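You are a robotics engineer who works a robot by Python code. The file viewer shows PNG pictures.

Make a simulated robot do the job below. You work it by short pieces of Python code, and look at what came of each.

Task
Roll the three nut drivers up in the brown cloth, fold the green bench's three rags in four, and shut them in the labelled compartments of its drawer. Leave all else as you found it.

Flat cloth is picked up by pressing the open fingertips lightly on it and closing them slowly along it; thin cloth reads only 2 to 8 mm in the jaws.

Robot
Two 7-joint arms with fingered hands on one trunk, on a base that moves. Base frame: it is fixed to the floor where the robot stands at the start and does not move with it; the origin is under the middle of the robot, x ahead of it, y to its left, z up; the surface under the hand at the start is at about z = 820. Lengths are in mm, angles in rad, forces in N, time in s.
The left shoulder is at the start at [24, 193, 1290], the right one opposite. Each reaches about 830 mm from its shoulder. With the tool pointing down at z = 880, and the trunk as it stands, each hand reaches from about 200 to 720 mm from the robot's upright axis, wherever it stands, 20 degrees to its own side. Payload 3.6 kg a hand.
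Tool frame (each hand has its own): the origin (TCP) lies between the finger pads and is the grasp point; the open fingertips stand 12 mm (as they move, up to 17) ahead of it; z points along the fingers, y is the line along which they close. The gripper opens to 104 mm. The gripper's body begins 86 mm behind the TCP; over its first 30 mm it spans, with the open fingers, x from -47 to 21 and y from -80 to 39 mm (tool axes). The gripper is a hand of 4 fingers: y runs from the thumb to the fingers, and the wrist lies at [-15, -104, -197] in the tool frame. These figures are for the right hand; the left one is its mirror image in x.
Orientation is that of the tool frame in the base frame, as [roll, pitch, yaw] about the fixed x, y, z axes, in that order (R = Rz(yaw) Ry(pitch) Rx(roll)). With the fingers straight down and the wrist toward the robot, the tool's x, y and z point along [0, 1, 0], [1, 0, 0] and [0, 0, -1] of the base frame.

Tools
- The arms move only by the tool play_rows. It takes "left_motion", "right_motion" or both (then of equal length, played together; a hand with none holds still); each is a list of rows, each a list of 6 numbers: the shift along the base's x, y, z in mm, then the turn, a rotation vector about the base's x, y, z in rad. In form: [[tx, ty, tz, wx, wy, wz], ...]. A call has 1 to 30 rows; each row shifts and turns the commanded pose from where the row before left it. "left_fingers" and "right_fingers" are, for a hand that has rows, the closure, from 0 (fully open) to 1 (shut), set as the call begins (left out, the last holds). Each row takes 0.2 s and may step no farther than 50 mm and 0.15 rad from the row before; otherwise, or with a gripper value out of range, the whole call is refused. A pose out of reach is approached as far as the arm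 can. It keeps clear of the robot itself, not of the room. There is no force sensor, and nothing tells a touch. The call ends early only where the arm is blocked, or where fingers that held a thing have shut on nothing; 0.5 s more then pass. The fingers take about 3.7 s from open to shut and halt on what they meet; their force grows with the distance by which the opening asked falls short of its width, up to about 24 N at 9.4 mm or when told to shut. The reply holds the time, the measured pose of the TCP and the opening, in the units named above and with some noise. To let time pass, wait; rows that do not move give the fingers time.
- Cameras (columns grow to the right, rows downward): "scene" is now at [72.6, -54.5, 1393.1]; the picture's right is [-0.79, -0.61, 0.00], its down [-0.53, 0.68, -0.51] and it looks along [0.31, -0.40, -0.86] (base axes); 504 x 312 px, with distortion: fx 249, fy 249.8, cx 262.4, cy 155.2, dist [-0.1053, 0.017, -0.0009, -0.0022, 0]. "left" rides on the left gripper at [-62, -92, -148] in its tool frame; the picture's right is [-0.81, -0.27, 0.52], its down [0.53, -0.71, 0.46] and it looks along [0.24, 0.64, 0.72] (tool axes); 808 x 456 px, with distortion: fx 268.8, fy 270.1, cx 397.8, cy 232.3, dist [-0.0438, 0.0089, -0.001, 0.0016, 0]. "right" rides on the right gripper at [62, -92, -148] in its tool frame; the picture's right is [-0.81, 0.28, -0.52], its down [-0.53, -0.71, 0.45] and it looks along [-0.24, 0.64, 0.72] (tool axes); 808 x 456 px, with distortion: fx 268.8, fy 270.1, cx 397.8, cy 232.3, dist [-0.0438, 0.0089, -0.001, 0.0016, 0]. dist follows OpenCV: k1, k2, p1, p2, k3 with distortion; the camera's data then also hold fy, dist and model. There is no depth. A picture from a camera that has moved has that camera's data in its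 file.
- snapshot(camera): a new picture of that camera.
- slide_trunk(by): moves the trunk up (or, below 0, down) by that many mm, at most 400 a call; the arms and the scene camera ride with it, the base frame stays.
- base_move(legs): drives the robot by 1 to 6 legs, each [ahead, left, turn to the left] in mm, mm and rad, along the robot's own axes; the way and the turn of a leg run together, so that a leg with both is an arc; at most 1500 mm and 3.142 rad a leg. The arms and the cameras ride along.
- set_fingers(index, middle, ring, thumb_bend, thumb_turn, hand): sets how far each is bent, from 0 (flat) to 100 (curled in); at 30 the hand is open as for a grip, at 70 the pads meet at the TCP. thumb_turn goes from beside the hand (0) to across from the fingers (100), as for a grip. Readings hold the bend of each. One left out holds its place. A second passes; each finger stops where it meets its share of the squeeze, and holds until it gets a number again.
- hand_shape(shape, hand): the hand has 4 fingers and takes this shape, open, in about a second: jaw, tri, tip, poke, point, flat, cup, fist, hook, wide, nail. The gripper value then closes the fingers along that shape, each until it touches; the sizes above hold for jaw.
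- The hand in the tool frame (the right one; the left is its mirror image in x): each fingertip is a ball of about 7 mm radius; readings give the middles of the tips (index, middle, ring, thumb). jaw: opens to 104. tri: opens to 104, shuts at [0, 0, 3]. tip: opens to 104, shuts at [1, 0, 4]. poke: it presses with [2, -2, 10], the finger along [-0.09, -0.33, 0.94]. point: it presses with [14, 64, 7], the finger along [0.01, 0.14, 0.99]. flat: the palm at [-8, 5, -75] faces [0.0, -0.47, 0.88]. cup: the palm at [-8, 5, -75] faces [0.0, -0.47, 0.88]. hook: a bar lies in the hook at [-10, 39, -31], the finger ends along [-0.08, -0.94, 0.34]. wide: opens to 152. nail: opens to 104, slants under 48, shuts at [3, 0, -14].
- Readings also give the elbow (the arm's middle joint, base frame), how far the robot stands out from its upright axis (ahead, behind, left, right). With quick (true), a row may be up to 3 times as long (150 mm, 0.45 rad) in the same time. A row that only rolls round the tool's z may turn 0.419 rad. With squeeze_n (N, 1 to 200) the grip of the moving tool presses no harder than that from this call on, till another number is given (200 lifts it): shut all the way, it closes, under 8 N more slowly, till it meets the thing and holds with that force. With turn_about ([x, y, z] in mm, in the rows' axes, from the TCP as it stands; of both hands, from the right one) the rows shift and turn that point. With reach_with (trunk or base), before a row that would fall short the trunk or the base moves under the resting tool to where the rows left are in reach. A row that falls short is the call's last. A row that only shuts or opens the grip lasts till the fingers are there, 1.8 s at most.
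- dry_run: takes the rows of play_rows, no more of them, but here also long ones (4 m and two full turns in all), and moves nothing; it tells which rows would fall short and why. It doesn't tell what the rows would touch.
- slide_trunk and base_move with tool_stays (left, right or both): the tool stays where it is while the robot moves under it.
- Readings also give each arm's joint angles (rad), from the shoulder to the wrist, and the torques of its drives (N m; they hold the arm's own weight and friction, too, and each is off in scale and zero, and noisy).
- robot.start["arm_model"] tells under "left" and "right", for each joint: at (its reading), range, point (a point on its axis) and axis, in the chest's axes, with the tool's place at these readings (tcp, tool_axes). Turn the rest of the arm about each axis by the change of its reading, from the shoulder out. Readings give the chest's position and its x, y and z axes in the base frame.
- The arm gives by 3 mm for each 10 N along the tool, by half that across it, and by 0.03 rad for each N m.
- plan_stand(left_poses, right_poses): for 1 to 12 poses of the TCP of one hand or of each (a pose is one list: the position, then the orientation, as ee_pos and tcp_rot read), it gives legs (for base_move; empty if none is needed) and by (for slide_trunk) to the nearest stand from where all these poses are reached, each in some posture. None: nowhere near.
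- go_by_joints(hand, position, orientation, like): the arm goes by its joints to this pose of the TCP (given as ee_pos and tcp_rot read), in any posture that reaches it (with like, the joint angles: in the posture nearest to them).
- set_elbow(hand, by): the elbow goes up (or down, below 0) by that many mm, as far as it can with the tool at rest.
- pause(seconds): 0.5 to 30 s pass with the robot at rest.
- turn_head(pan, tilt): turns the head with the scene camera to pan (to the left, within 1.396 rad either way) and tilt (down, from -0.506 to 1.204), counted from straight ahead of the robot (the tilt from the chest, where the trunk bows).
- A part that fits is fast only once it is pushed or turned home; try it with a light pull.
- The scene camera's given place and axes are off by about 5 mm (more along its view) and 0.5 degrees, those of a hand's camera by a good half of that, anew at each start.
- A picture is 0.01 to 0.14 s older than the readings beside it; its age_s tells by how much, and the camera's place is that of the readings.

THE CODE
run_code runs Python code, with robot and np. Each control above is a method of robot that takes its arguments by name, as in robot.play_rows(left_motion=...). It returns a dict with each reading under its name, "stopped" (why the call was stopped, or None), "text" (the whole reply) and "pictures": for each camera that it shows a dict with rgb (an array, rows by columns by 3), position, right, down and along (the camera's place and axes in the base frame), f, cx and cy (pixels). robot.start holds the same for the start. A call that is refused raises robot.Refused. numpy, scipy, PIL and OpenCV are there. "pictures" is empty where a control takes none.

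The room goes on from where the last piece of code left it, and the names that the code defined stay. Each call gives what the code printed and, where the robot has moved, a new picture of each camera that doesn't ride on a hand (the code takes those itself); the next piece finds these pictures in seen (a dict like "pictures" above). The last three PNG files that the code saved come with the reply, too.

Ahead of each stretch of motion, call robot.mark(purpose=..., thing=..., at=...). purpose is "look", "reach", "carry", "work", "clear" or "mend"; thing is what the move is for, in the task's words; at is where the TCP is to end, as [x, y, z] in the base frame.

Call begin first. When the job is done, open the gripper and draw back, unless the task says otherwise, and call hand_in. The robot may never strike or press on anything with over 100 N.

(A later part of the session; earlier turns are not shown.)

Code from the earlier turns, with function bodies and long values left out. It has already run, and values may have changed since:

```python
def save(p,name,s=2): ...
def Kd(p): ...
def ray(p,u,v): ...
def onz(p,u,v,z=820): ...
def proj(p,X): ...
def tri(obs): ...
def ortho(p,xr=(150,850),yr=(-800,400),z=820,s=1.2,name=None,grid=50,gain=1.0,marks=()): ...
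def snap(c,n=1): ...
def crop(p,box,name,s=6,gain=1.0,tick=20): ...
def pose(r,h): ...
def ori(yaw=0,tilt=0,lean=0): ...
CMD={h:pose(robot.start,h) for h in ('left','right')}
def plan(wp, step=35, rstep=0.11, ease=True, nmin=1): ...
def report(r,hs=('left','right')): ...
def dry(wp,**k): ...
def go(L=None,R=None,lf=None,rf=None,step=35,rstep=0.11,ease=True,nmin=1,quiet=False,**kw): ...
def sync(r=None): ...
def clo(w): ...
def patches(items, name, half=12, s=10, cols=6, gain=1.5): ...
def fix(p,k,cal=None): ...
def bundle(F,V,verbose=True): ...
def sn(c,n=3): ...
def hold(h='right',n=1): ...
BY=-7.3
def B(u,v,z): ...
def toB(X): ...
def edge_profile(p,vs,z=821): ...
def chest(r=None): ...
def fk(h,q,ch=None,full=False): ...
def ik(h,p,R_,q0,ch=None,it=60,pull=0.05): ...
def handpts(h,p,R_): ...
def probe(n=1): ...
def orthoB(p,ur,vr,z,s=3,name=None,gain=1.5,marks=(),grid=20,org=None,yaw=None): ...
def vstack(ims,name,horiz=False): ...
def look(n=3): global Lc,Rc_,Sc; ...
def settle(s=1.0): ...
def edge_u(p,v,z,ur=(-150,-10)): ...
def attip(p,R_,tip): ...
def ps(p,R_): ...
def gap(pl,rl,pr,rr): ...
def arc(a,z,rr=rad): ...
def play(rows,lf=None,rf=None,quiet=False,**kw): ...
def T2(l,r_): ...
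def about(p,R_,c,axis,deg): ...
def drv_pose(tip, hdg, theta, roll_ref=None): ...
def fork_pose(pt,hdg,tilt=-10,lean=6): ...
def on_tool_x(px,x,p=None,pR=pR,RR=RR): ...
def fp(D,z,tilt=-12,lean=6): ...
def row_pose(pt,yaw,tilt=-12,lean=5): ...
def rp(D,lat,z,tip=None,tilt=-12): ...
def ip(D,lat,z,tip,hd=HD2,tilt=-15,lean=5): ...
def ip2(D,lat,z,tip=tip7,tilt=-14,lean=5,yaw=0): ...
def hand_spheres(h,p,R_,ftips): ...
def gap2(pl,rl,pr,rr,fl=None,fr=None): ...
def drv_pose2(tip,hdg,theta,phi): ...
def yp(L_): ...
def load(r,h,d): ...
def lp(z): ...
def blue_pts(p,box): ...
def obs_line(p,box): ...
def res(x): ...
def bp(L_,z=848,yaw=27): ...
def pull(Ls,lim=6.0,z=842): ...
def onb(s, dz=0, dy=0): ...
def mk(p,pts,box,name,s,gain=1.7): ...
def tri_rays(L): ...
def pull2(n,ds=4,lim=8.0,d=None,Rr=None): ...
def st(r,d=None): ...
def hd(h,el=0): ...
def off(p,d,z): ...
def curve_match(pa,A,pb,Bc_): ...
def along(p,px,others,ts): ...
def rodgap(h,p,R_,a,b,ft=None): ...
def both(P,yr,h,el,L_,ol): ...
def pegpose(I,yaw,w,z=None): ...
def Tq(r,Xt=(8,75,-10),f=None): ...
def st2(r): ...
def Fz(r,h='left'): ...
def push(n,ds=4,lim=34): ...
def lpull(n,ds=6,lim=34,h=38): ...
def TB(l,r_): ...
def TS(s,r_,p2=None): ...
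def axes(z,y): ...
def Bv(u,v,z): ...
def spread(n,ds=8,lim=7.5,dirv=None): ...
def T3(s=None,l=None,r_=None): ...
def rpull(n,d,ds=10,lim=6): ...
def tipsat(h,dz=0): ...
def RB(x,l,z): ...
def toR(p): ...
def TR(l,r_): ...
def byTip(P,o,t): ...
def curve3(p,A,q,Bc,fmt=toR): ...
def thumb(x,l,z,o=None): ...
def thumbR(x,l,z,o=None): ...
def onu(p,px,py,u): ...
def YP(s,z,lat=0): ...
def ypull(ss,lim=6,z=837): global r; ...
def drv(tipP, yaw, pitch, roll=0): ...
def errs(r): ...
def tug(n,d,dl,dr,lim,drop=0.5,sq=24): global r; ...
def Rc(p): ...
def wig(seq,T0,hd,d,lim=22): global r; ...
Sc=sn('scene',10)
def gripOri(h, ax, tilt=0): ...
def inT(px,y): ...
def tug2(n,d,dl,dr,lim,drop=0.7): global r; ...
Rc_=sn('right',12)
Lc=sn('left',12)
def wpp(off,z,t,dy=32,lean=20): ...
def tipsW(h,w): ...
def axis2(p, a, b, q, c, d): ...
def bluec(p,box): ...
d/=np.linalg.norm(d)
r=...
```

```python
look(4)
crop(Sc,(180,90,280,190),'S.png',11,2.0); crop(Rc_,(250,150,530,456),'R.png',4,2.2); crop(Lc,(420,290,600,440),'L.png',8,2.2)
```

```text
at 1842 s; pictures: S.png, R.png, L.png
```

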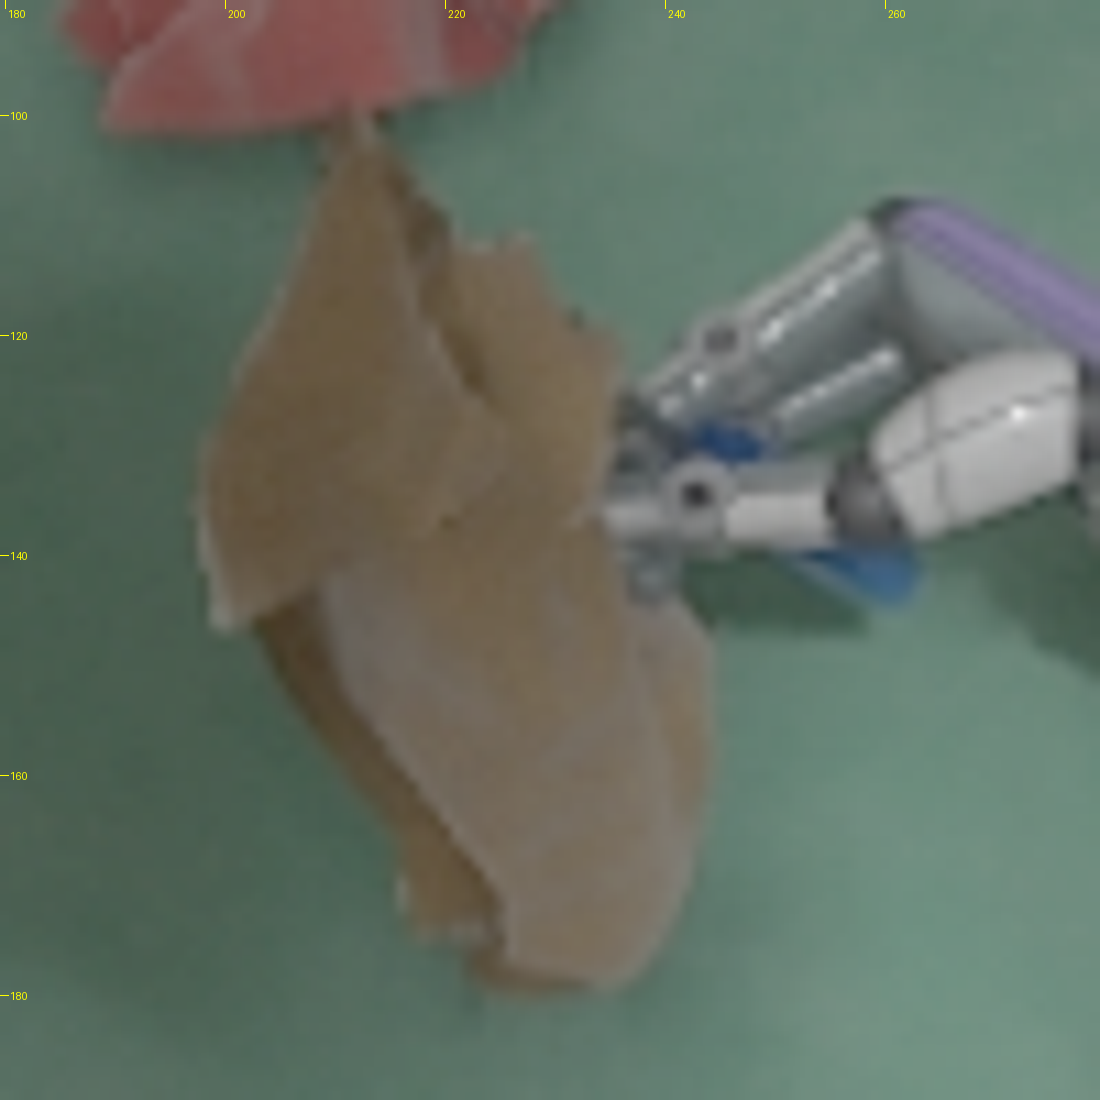

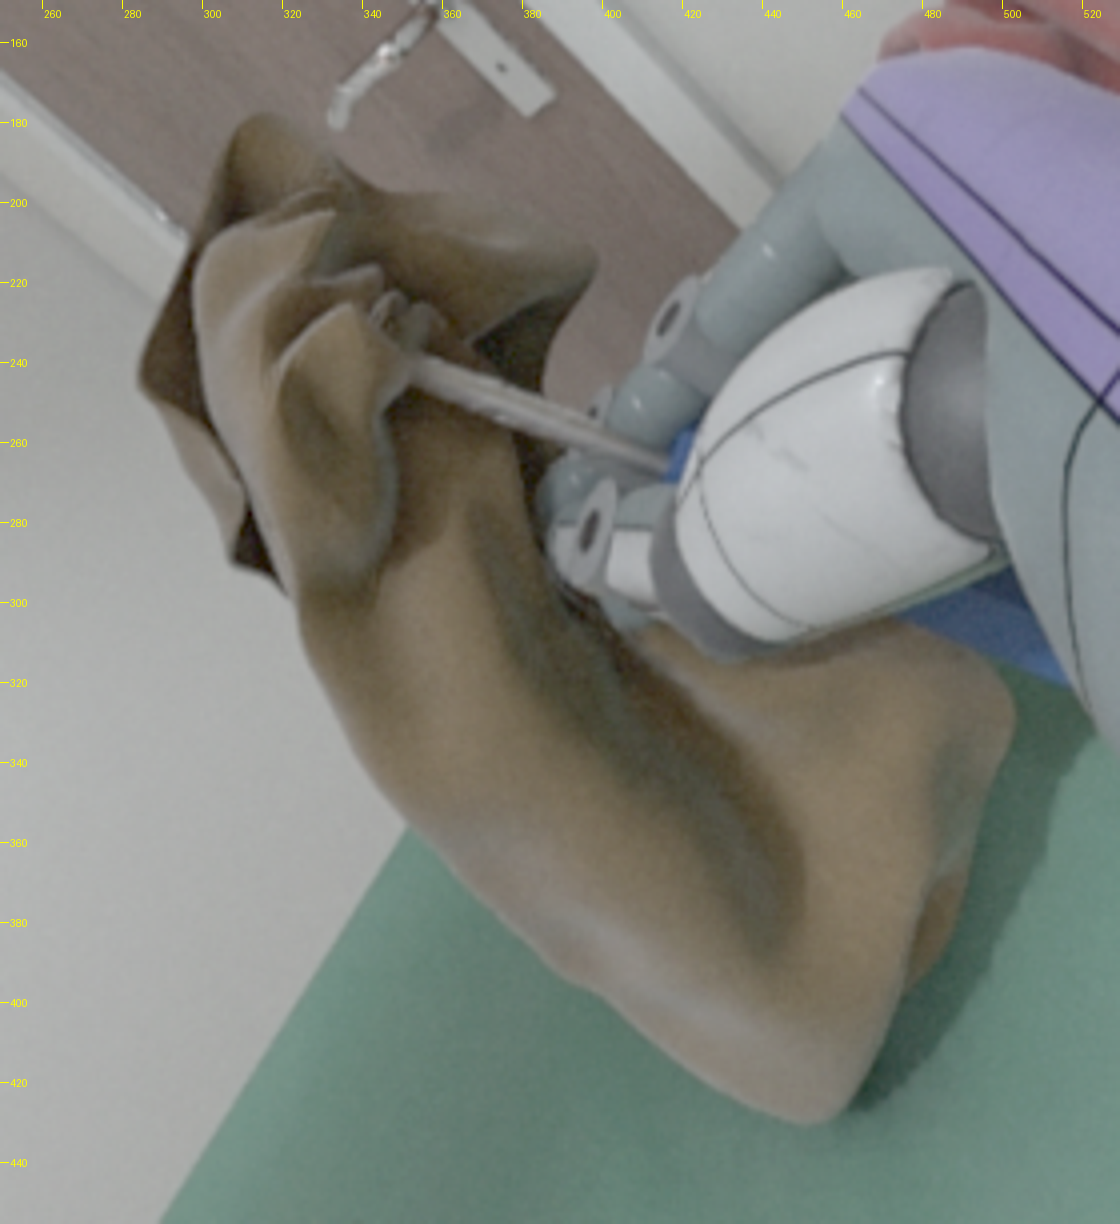

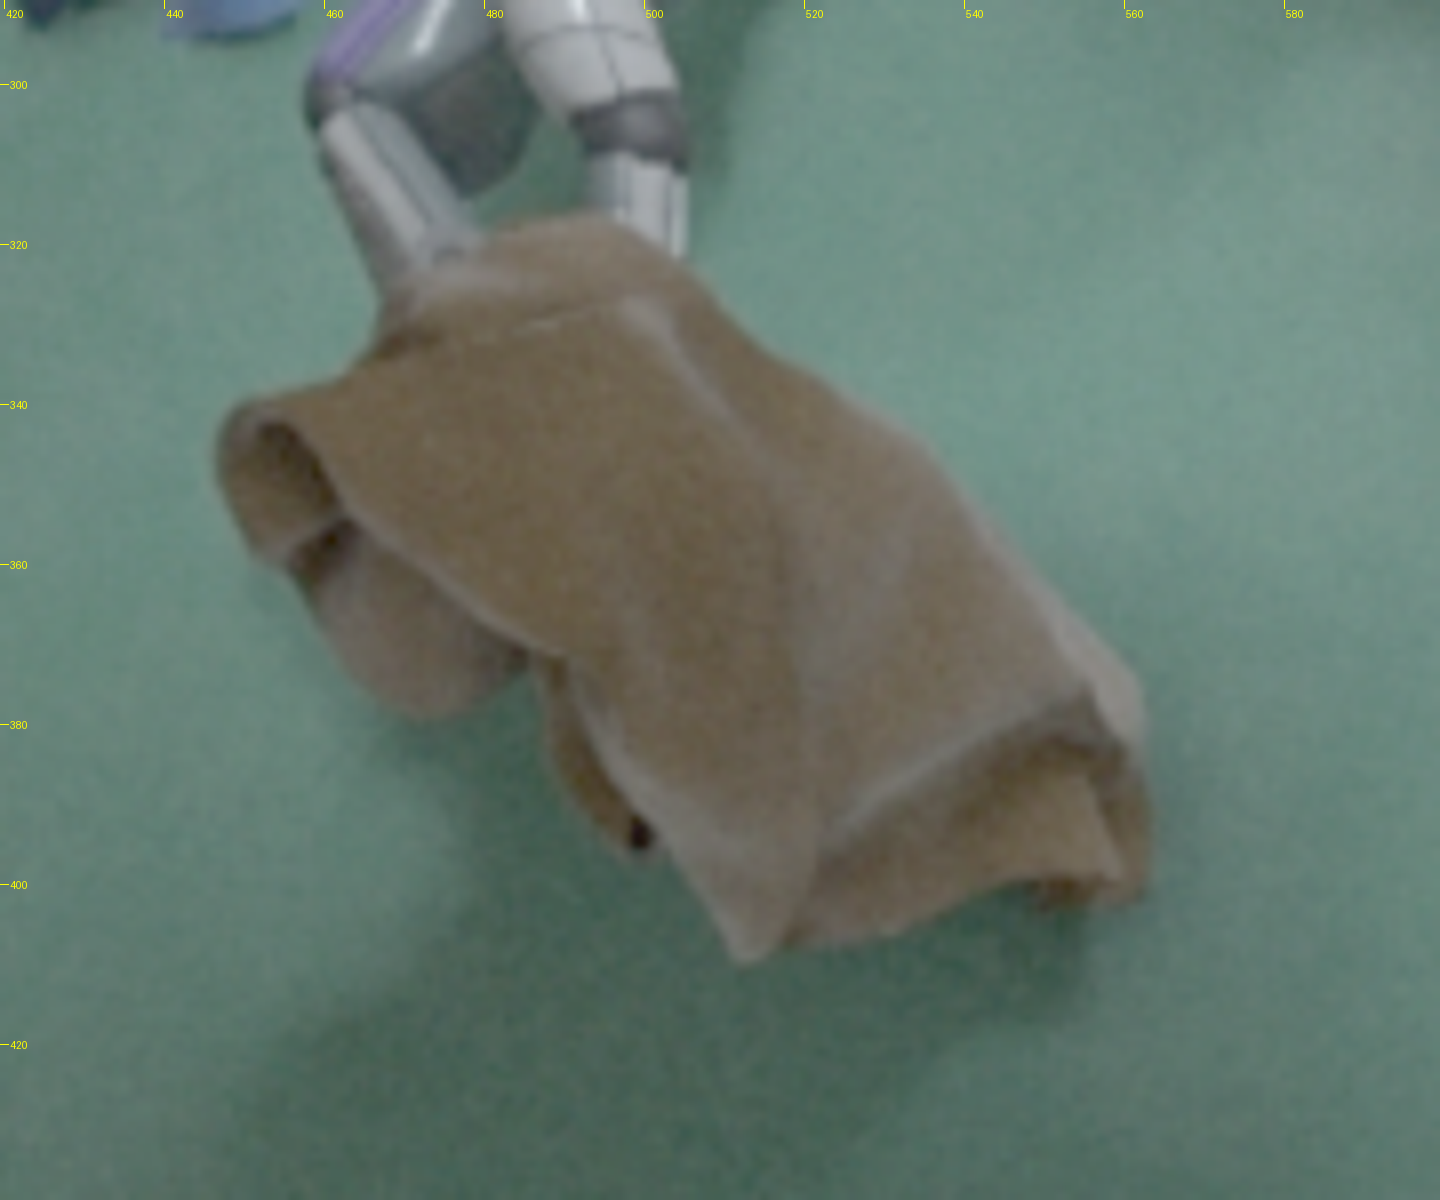

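```python
print('tip',T3((199.7,146.5),(513,409),None), T3((199.7,146.5),(513,409),(306,290)))
print('roll',T3((212.5,101),(452,340),None), T3((212.5,101),(452,340),(315,178)))
print('apex',T3((225,127.5),(499,327),None),T3((225,127.5),(499,327),(284,244)))
print('edge',T3((198,130),(490,372),None))
print('edge2',T3((208.5,142),(521,388),None))
print(toB(CMD['right'][0]), T3(None,None,None) if False else '')
```

```text
tip (array([ 16.,  88., 919.]), array([1.4, 1.4]), 295) (array([ -3.,  90., 960.]), array([14.7, 12.2,  8.2]), 253)
roll (array([  53.,   41., 1025.]), array([0.2, 0.2]), 207) (array([  56.,   40., 1024.]), array([1.8, 1.4, 2.7]), 209)
apex (array([-1.000e+00,  1.700e+01,  1.001e+03]), array([0.1, 0.1]), 229) (array([-1.000e+00,  1.800e+01,  1.006e+03]), array([3.4, 2.6, 5. ]), 223)
edge (array([ 12.,  74., 991.]), array([5.8, 5.8]), 224)
edge2 (array([  3.,  66., 941.]), array([6.2, 6.2]), 274)
[ 29.9376463    4.72960207 935.5529092 ]
at 1842 s; pictures: none, as the robot has not moved
```

```python
robot.mark(purpose='mend',thing='corner of the brown cloth',at=B(-25,150,950).tolist())
oL=ori(BY+25,0,-75)
wl=[(B(-20,150,1110),ori(BY-30,-15,-35)),(B(-25,160,1000),ori(BY+5,-5,-62)),(B(-25,150,950),oL)]
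d_=dry({'left':wl})
print([gap2(*w,*CMD['right']) for w in wl])
if 'every row' in d_['text']: r=go(L=wl,lf=clo(50))
look(3)
crop(Sc,(150,90,280,200),'S.png',9,2.0); crop(Rc_,(200,150,530,456),'R.png',4,2.2); crop(Lc,(300,120,680,420),'L.png',4,2.2)
```

```text
dry 20 every row is in reach
left fingertips at the last pose, as now bent (base frame): [[486.0, 135.0, 958.0], [487.0, 140.0, 938.0], [485.0, 148.0, 925.0], [480.0, 140.0, 948.0]]
[(np.float64(203.2), 5, 0), (np.float64(151.2), 5, 0), (np.float64(134.4), 5, 0)]
left pos [483.1 140.5 950.4] err [0.9 1.1 0.4] rerr [ 0.2 -0.2  0. ] w 49.3 bend [51.0, 50.0, 51.0, 52.0, 100.0] elbow [77.0, 419.0, 1071.0]
["left joints allow a turn about the tool's z of: [2.967, -0.349]"]
at 1847 s; pictures: scene, S.png, R.png, L.png
```

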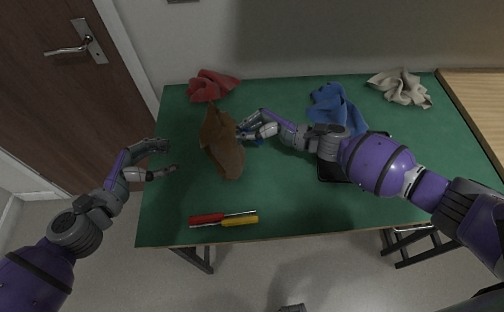

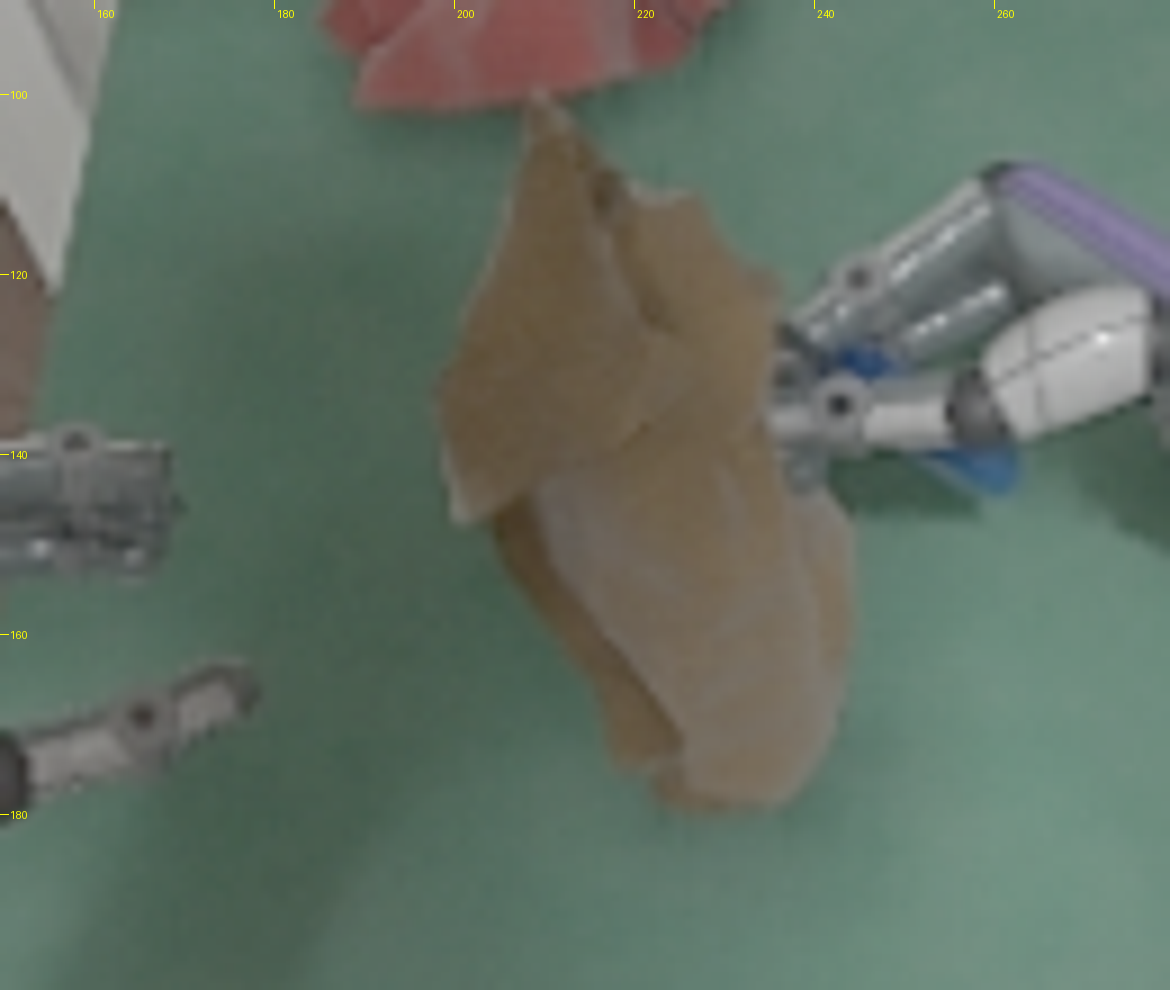

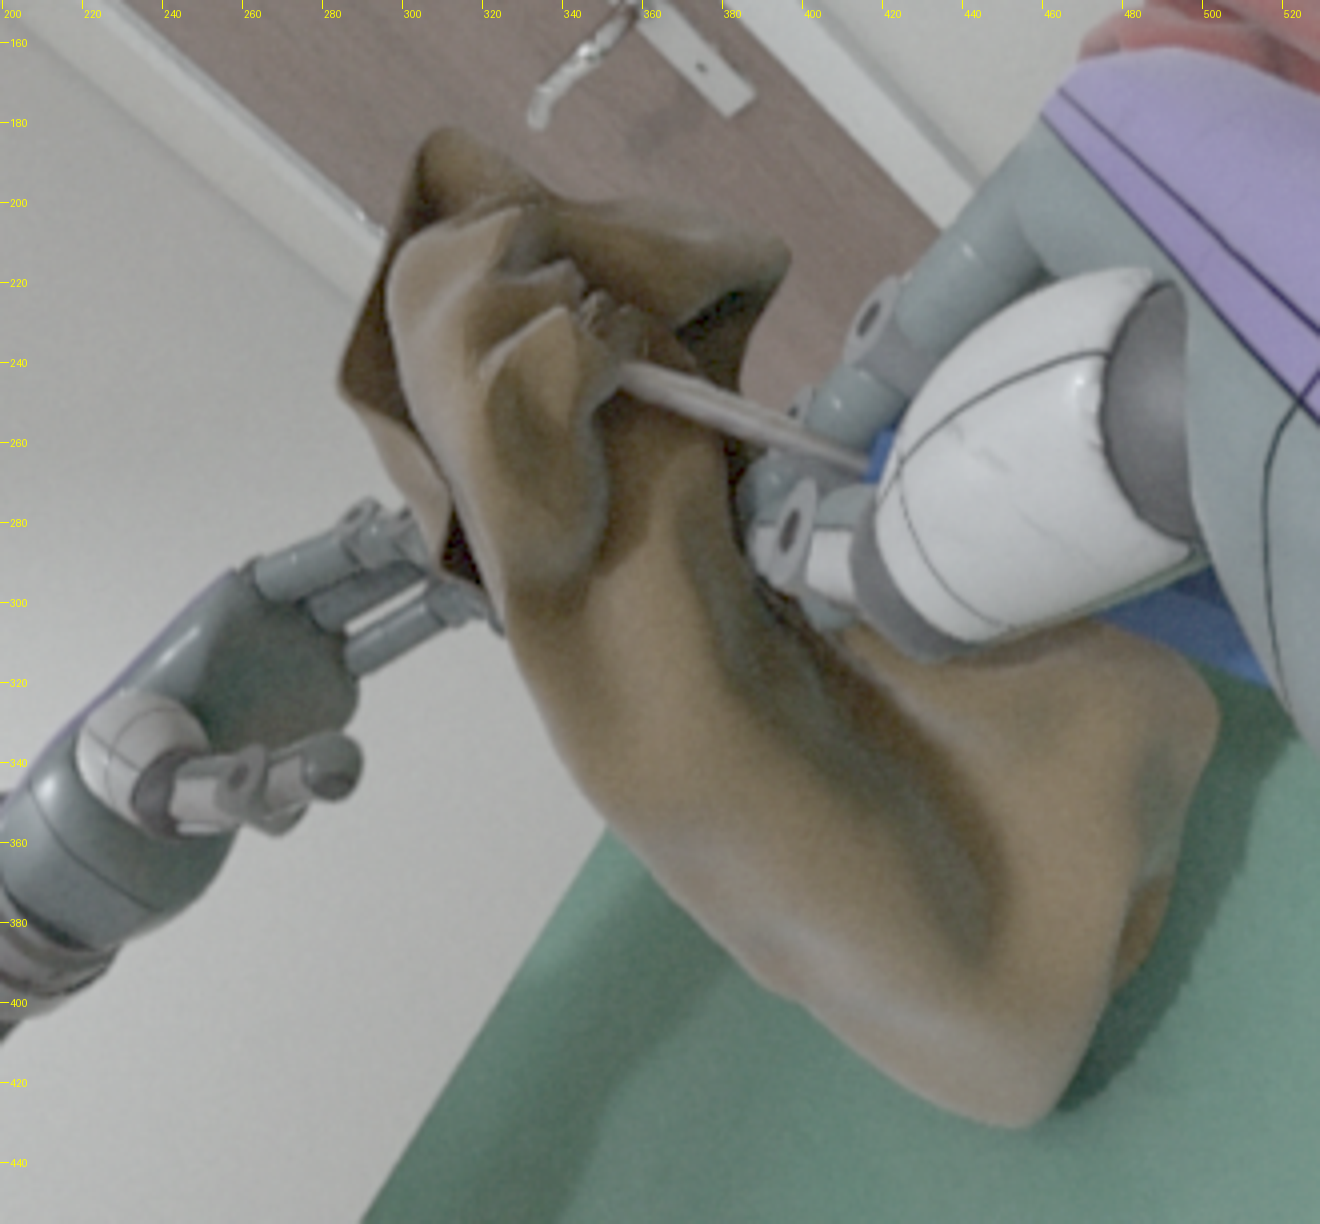

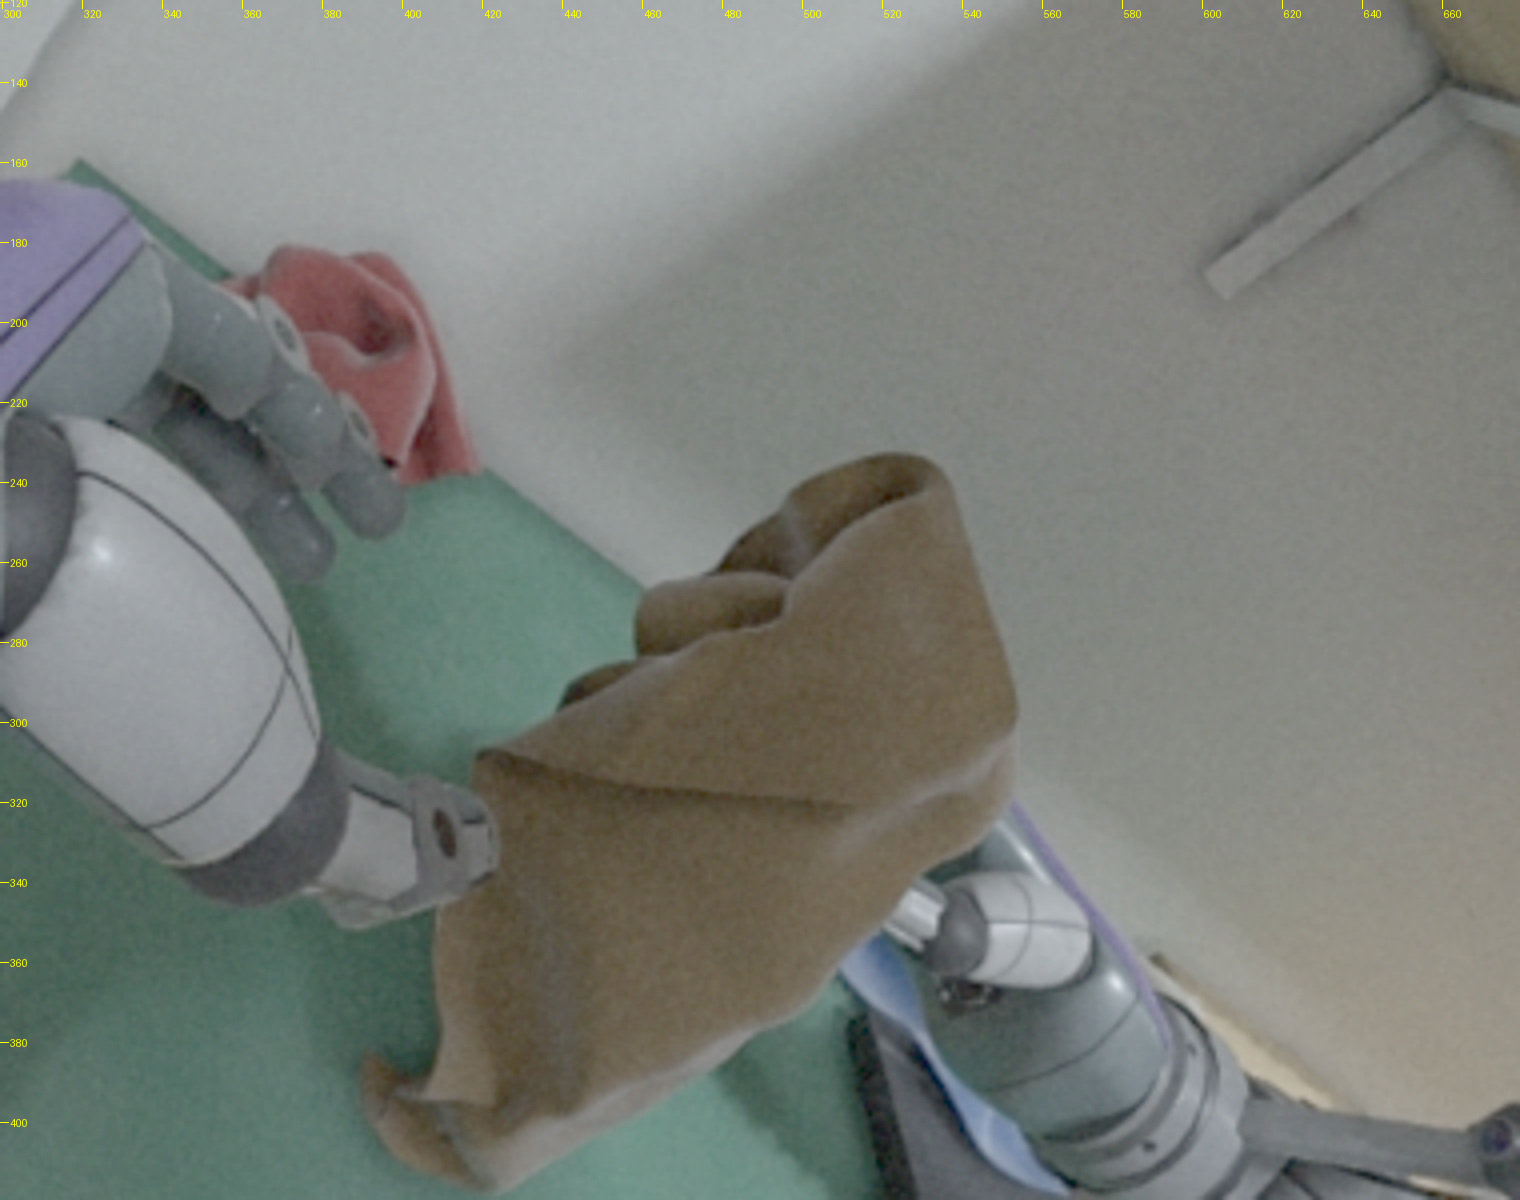

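```python
print('tip',T3((200.5,147.3),(419,308),None))
print('roll',T3((210,100.5),(527,236),(311,182)))
print('apex',T3((222,128),(553,300),(284,245)))
print('fold',T3(None,(512,321),(307,291)))
crop(Lc,(400,230,570,350),'L.png',9,2.4)
curve3(Lc,[(430,310),(445,314),(465,317),(490,319.5)],Sc,[(200.5,147.3),(205,145),(210,141.5),(216,140),(221,136)],fmt=toB)
curve3(Lc,[(430,303),(445,295),(460,287),(480,279)],Sc,[(200.5,147.3),(199,140),(198,133),(201,124),(206,112)],fmt=toB)
```

```text
tip (array([ 19.,  89., 910.]), array([0.8, 0.8]), 85)
roll (array([  58.,   49., 1023.]), array([1.9, 2. , 1.9]), 150)
apex (array([1.000e+00, 2.400e+01, 1.006e+03]), array([5.4, 2.3, 3.6]), 140)
fold (array([-10.,  45., 975.]), array([0.7, 0.7]), 109)
(430, 310) [(array([ 13.,  84., 920.]), array([201., 147.])), (array([ 20.,  79., 915.]), array([204., 145.])), (array([ 24.,  76., 912.]), array([206., 144.])), (array([ 26.,  74., 911.]), array([207., 144.])), (array([ 47.,  58., 896.]), array([215., 140.])), (array([ 49.,  56., 894.]), array([216., 140.])), (array([ 52.,  54., 892.]), array([217., 140.]))]
(445, 314) [(array([  2.,  80., 934.]), array([201., 147.])), (array([  4.,  79., 933.]), array([202., 146.])), (array([ 35.,  52., 912.]), array([216., 140.]))]
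(465, 317) [(array([ -8.,  74., 950.]), array([202., 146.])), (array([ -4.,  71., 948.]), array([204., 145.])), (array([ 19.,  48., 933.]), array([216., 140.]))]
(490, 319.5) [(array([-22.,  72., 970.]), array([201., 147.])), (array([-19.,  68., 968.]), array([203., 146.])), (array([-11.,  60., 964.]), array([207., 143.])), (array([  0.,  48., 957.]), array([214., 141.])), (array([  7.,  41., 954.]), array([217., 139.]))]
(430, 303) [(array([ 18.,  87., 923.]), array([200., 144.]))]
(445, 295) [(array([ 18.,  85., 941.]), array([199., 139.]))]
(460, 287) [(array([ 17.,  83., 957.]), array([198., 135.]))]
(480, 279) [(array([ 16.,  78., 976.]), array([199., 131.]))]
at 1847 s; pictures: L.png
```

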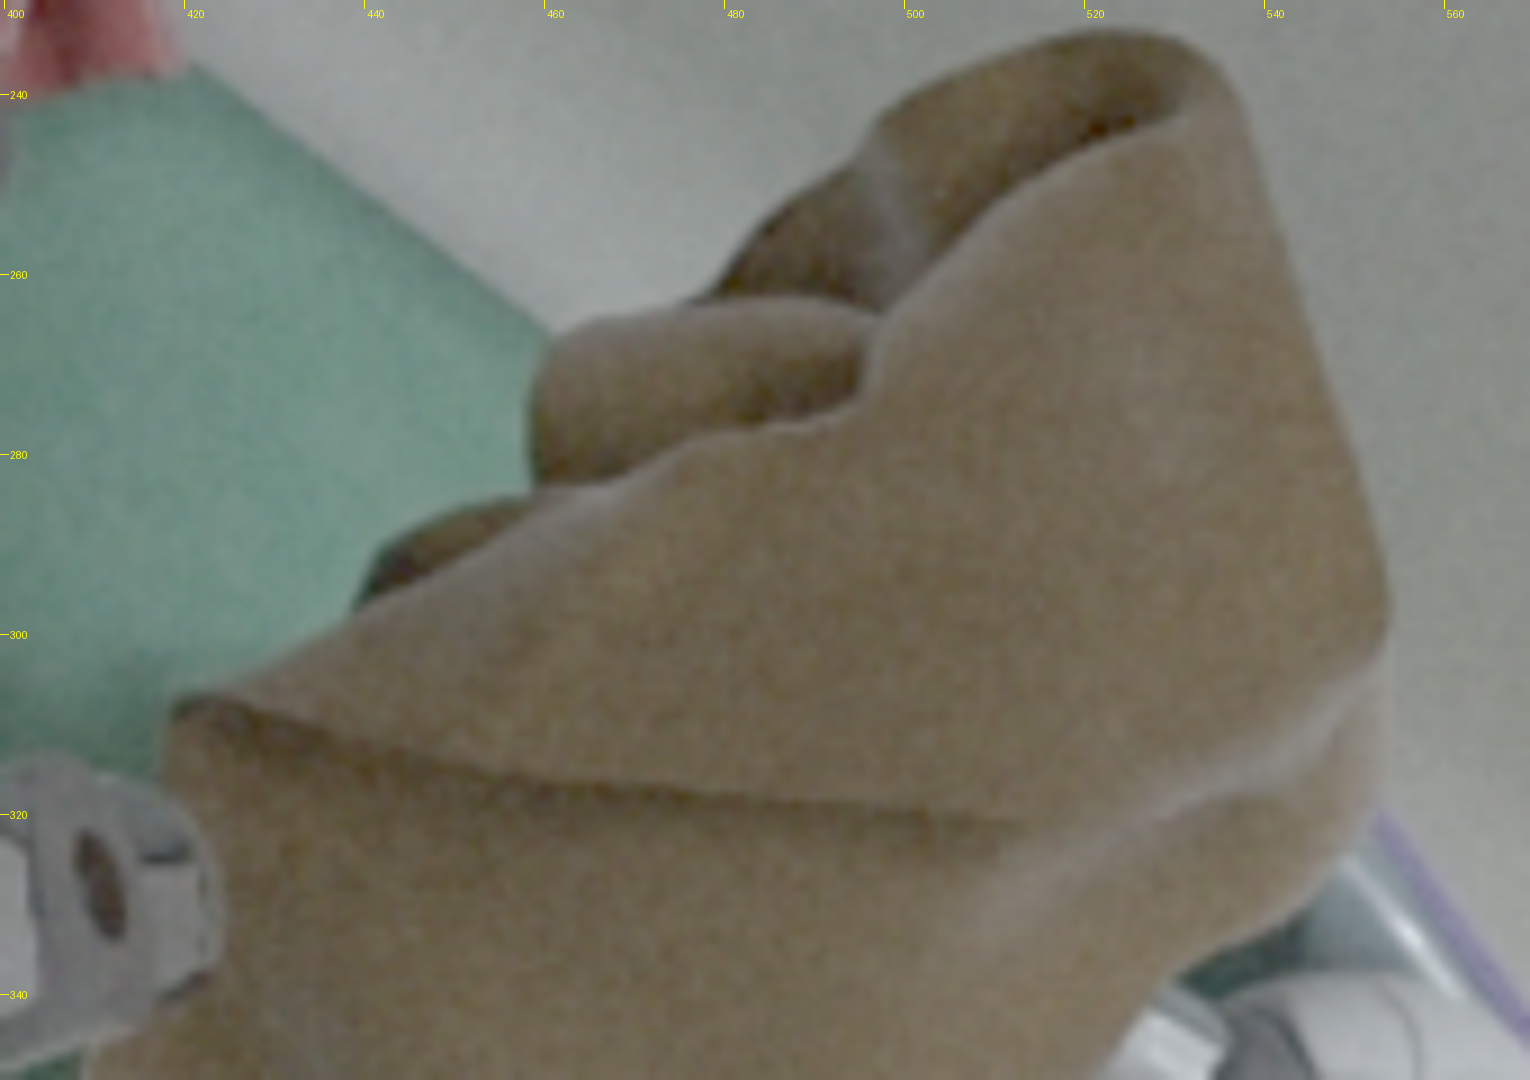

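```python
o=np.array(Rc_['position']); rr=ray(Rc_,397,213)
pts=[o+rr*t for t in range(170,330,20)]
for X in pts: print(toB(X).round(),proj(Sc,X).round(),proj(Lc,X).round())
print('low corner',T3((217,175),(392,385),None), T3((224,178),(392,385),None))
print('bulge',T3((207.5,103),(460,268),None))
```

```text
[ 55. -15. 973.] [241. 116.] [525. 300.]
[ 65.   2. 968.] [234. 114.] [509. 289.]
[ 74.  19. 963.] [227. 113.] [494. 278.]
[ 84.  36. 958.] [220. 112.] [479. 267.]
[ 93.  53. 953.] [214. 111.] [465. 257.]
[103.  70. 948.] [207. 110.] [451. 247.]
[112.  86. 943.] [201. 109.] [437. 237.]
[122. 103. 938.] [195. 108.] [424. 228.]
low corner (array([-17.,  60., 837.]), array([1.9, 1.9]), 144) (array([-11.,  46., 818.]), array([7.5, 7.5]), 169)
bulge (array([ 95.,  59., 954.]), array([18.5, 18.5]), 151)
at 1847 s; pictures: none, as the robot has not moved
```

```python
robot.mark(purpose='mend',thing='flap of the brown cloth',at=B(44,46,995).tolist())
oL=ori(BY-60,-18,0)
zt=oL.apply([0,0,1]); pg=B(44,45,996)
wl=[(B(-5,150,1020),ori(BY+0,-8,-50)),(B(25,100,1075),ori(BY-40,-15,-15)),(pg-zt*55,oL)]
d_=dry({'left':wl+[(pg,oL)]})
print([gap2(*w,*CMD['right']) for w in wl+[(pg,oL)]])
if 'every row' in d_['text']: r=go(L=wl,lf=clo(48))
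look(3)
crop(Sc,(150,40,280,170),'S.png',8,2.0); crop(Rc_,(180,80,480,340),'R.png',4,2.2); crop(Lc,(330,200,620,456),'L.png',4,2.2)
```

```text
dry 21 every row is in reach
left fingertips at the last pose, as now bent (base frame): [[545.0, -4.0, 1002.0], [561.0, 2.0, 1002.0], [575.0, 9.0, 1006.0], [527.0, 56.0, 983.0]]
[(np.float64(142.0), 0, 0), (np.float64(139.6), 0, 0), (np.float64(97.5), 0, 1), (np.float64(43.4), 0, 1)]
left pos [ 531.8   42.4 1048.9] err [1.1 0.3 0.6] rerr [-0.2 -0.1 -0. ] w 47.6 bend [51.0, 51.0, 51.0, 53.0, 100.0] elbow [303.0, 412.0, 1272.0]
["left joints allow a turn about the tool's z of: [2.793, 0.0]"]
at 1853 s; pictures: scene, S.png, R.png, L.png
```

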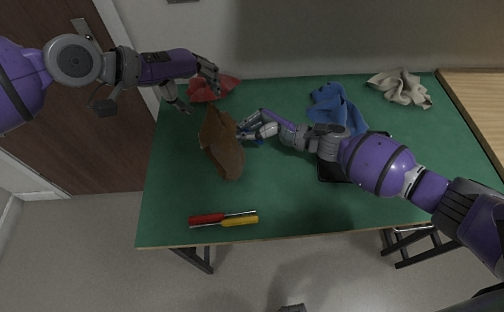

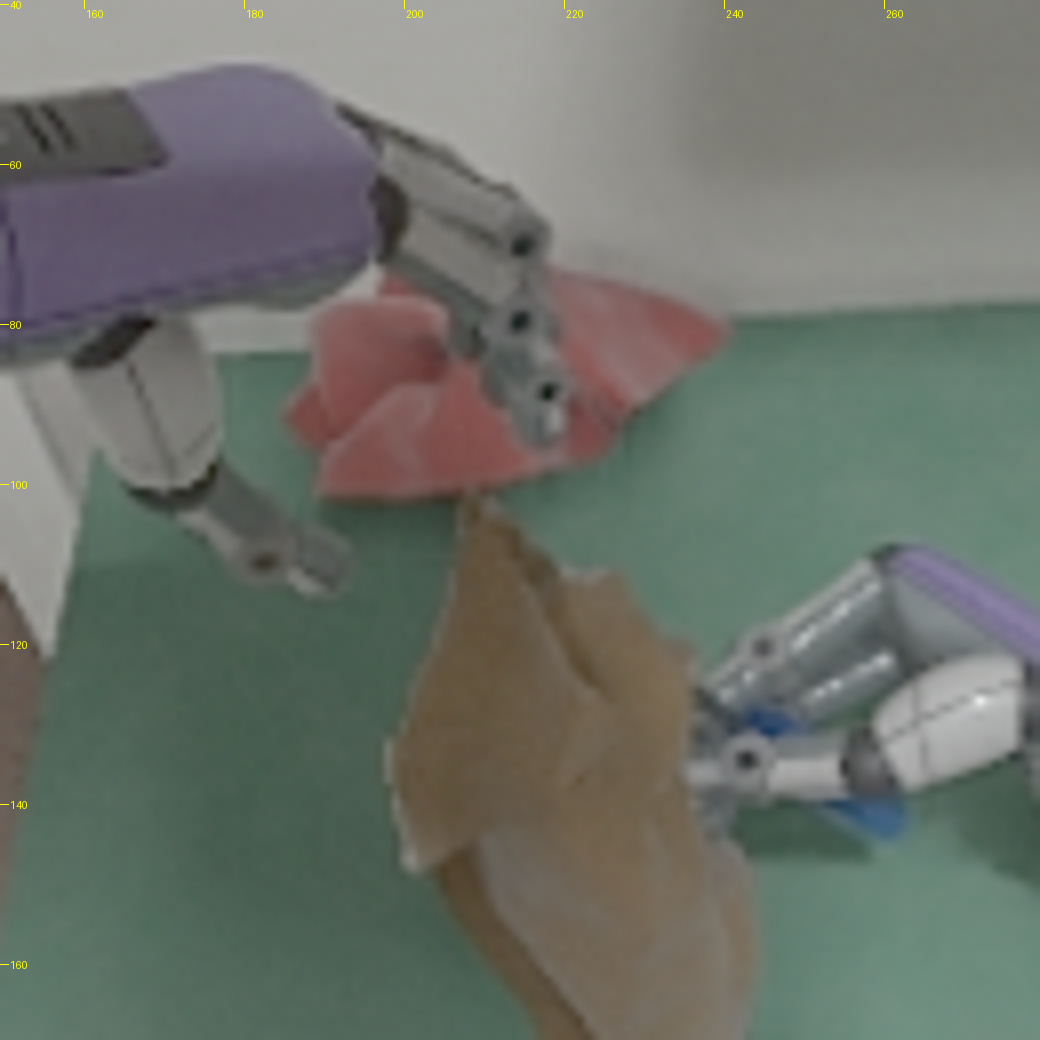

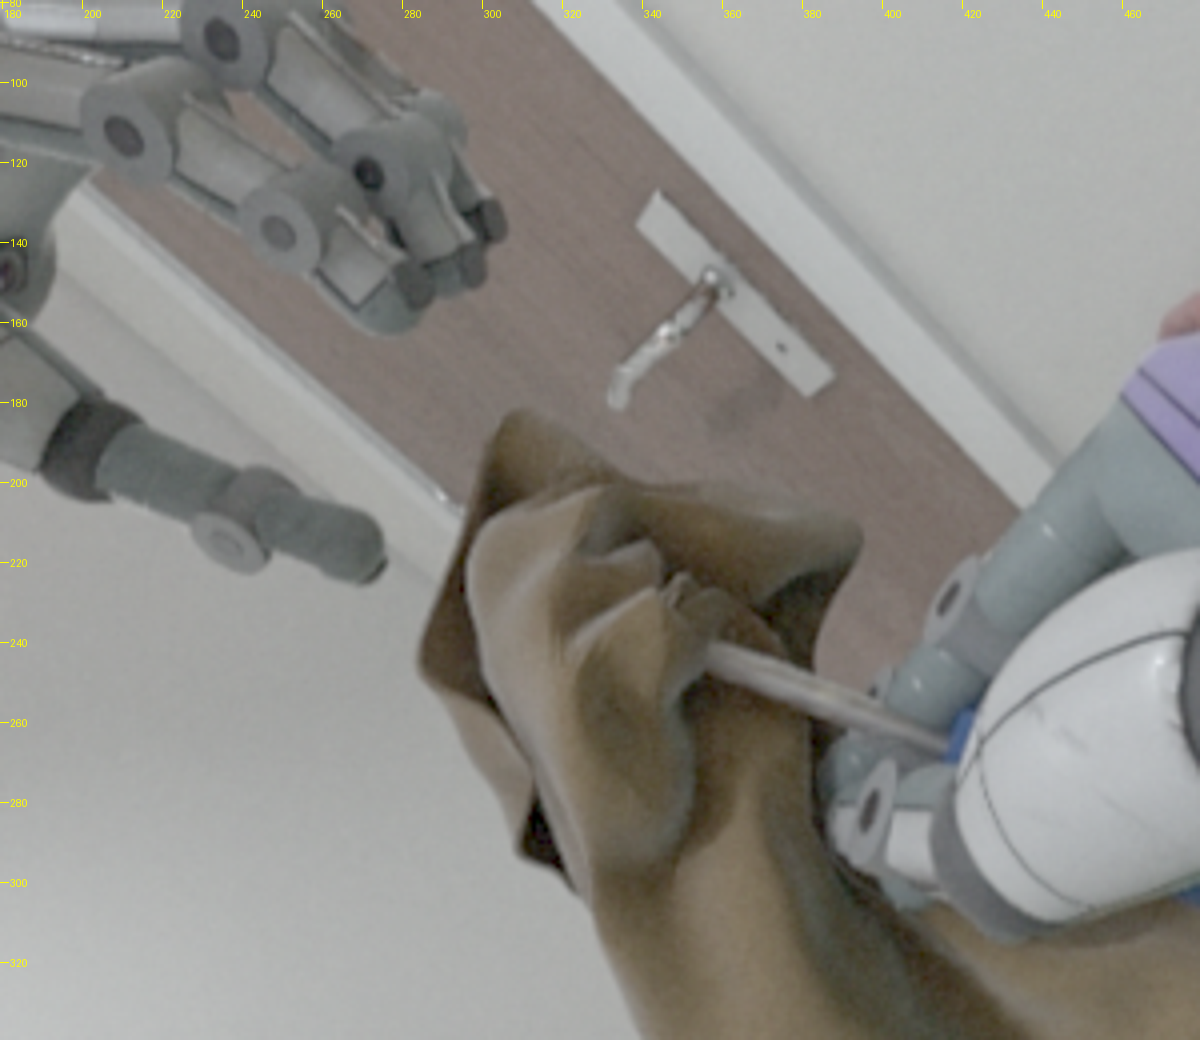

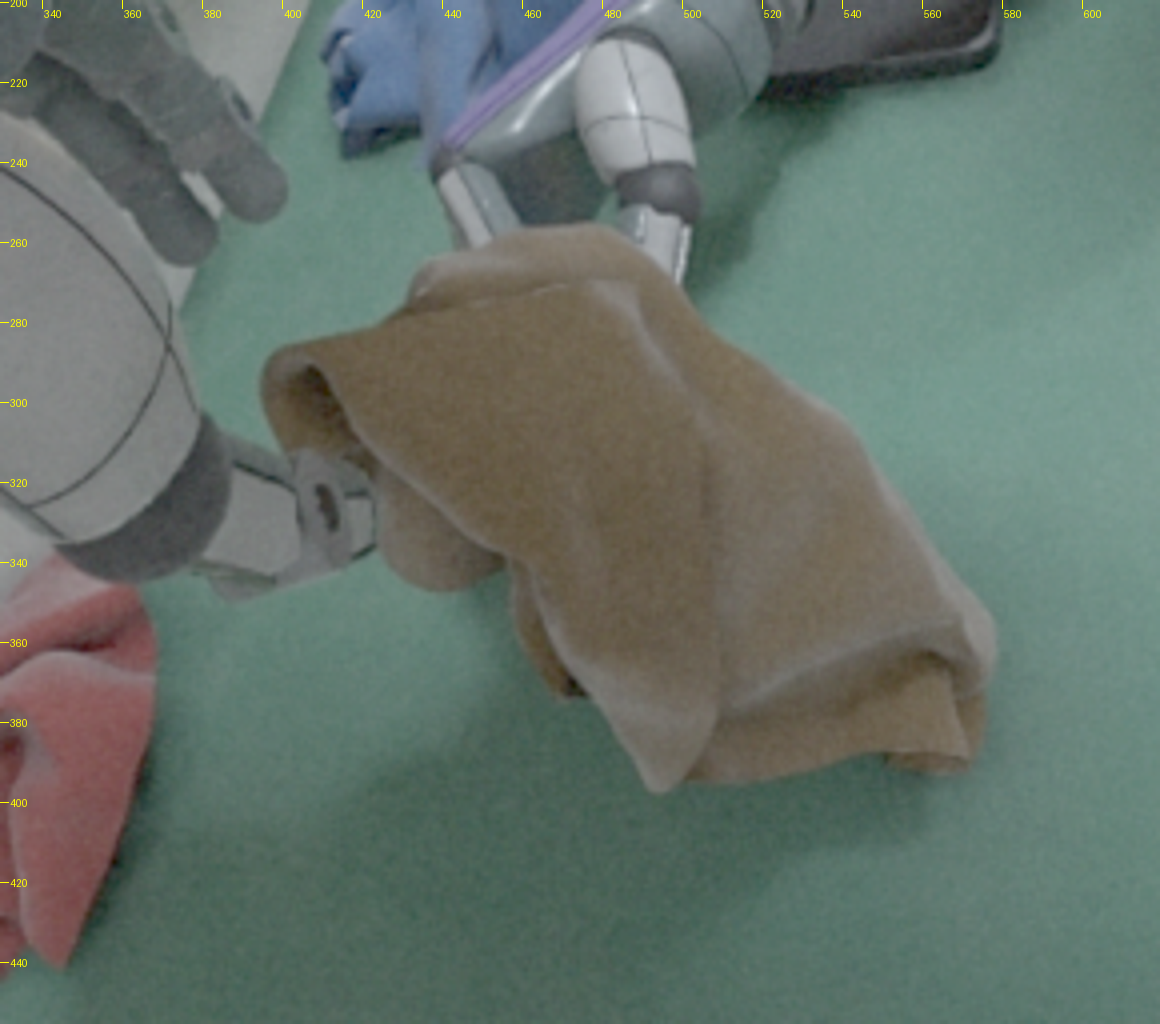

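```python
pg=B(46,48,995)
r=go(L=[(pg,oL)],lf=clo(54),step=12,quiet=True)
r=play(hold('left',5),lf=clo(14),squeeze_n=7)
print(r['left_fingertips'])
look(3)
crop(Sc,(150,60,280,190),'S.png',8,2.0); crop(Rc_,(220,100,480,340),'R.png',5,2.2); crop(Lc,(300,200,600,456),'L.png',4,2.2)
```

```text
left pos [540.8  29.6 995.8] err [1.2 0.4 0.8] rerr [-0.2  0.   0. ] w 10.1 bend [68.0, 68.0, 70.0, 66.0, 100.0] elbow [317.0, 394.0, 1244.0]
["left joints allow a turn about the tool's z of: [2.618, 0.0]"]
[[-5.7, 10.3, 3.6], [10.1, 10.0, 3.1], [27.0, 6.3, 1.4], [-0.3, -12.2, 2.4]]
at 1857 s; pictures: scene, S.png, R.png, L.png
```

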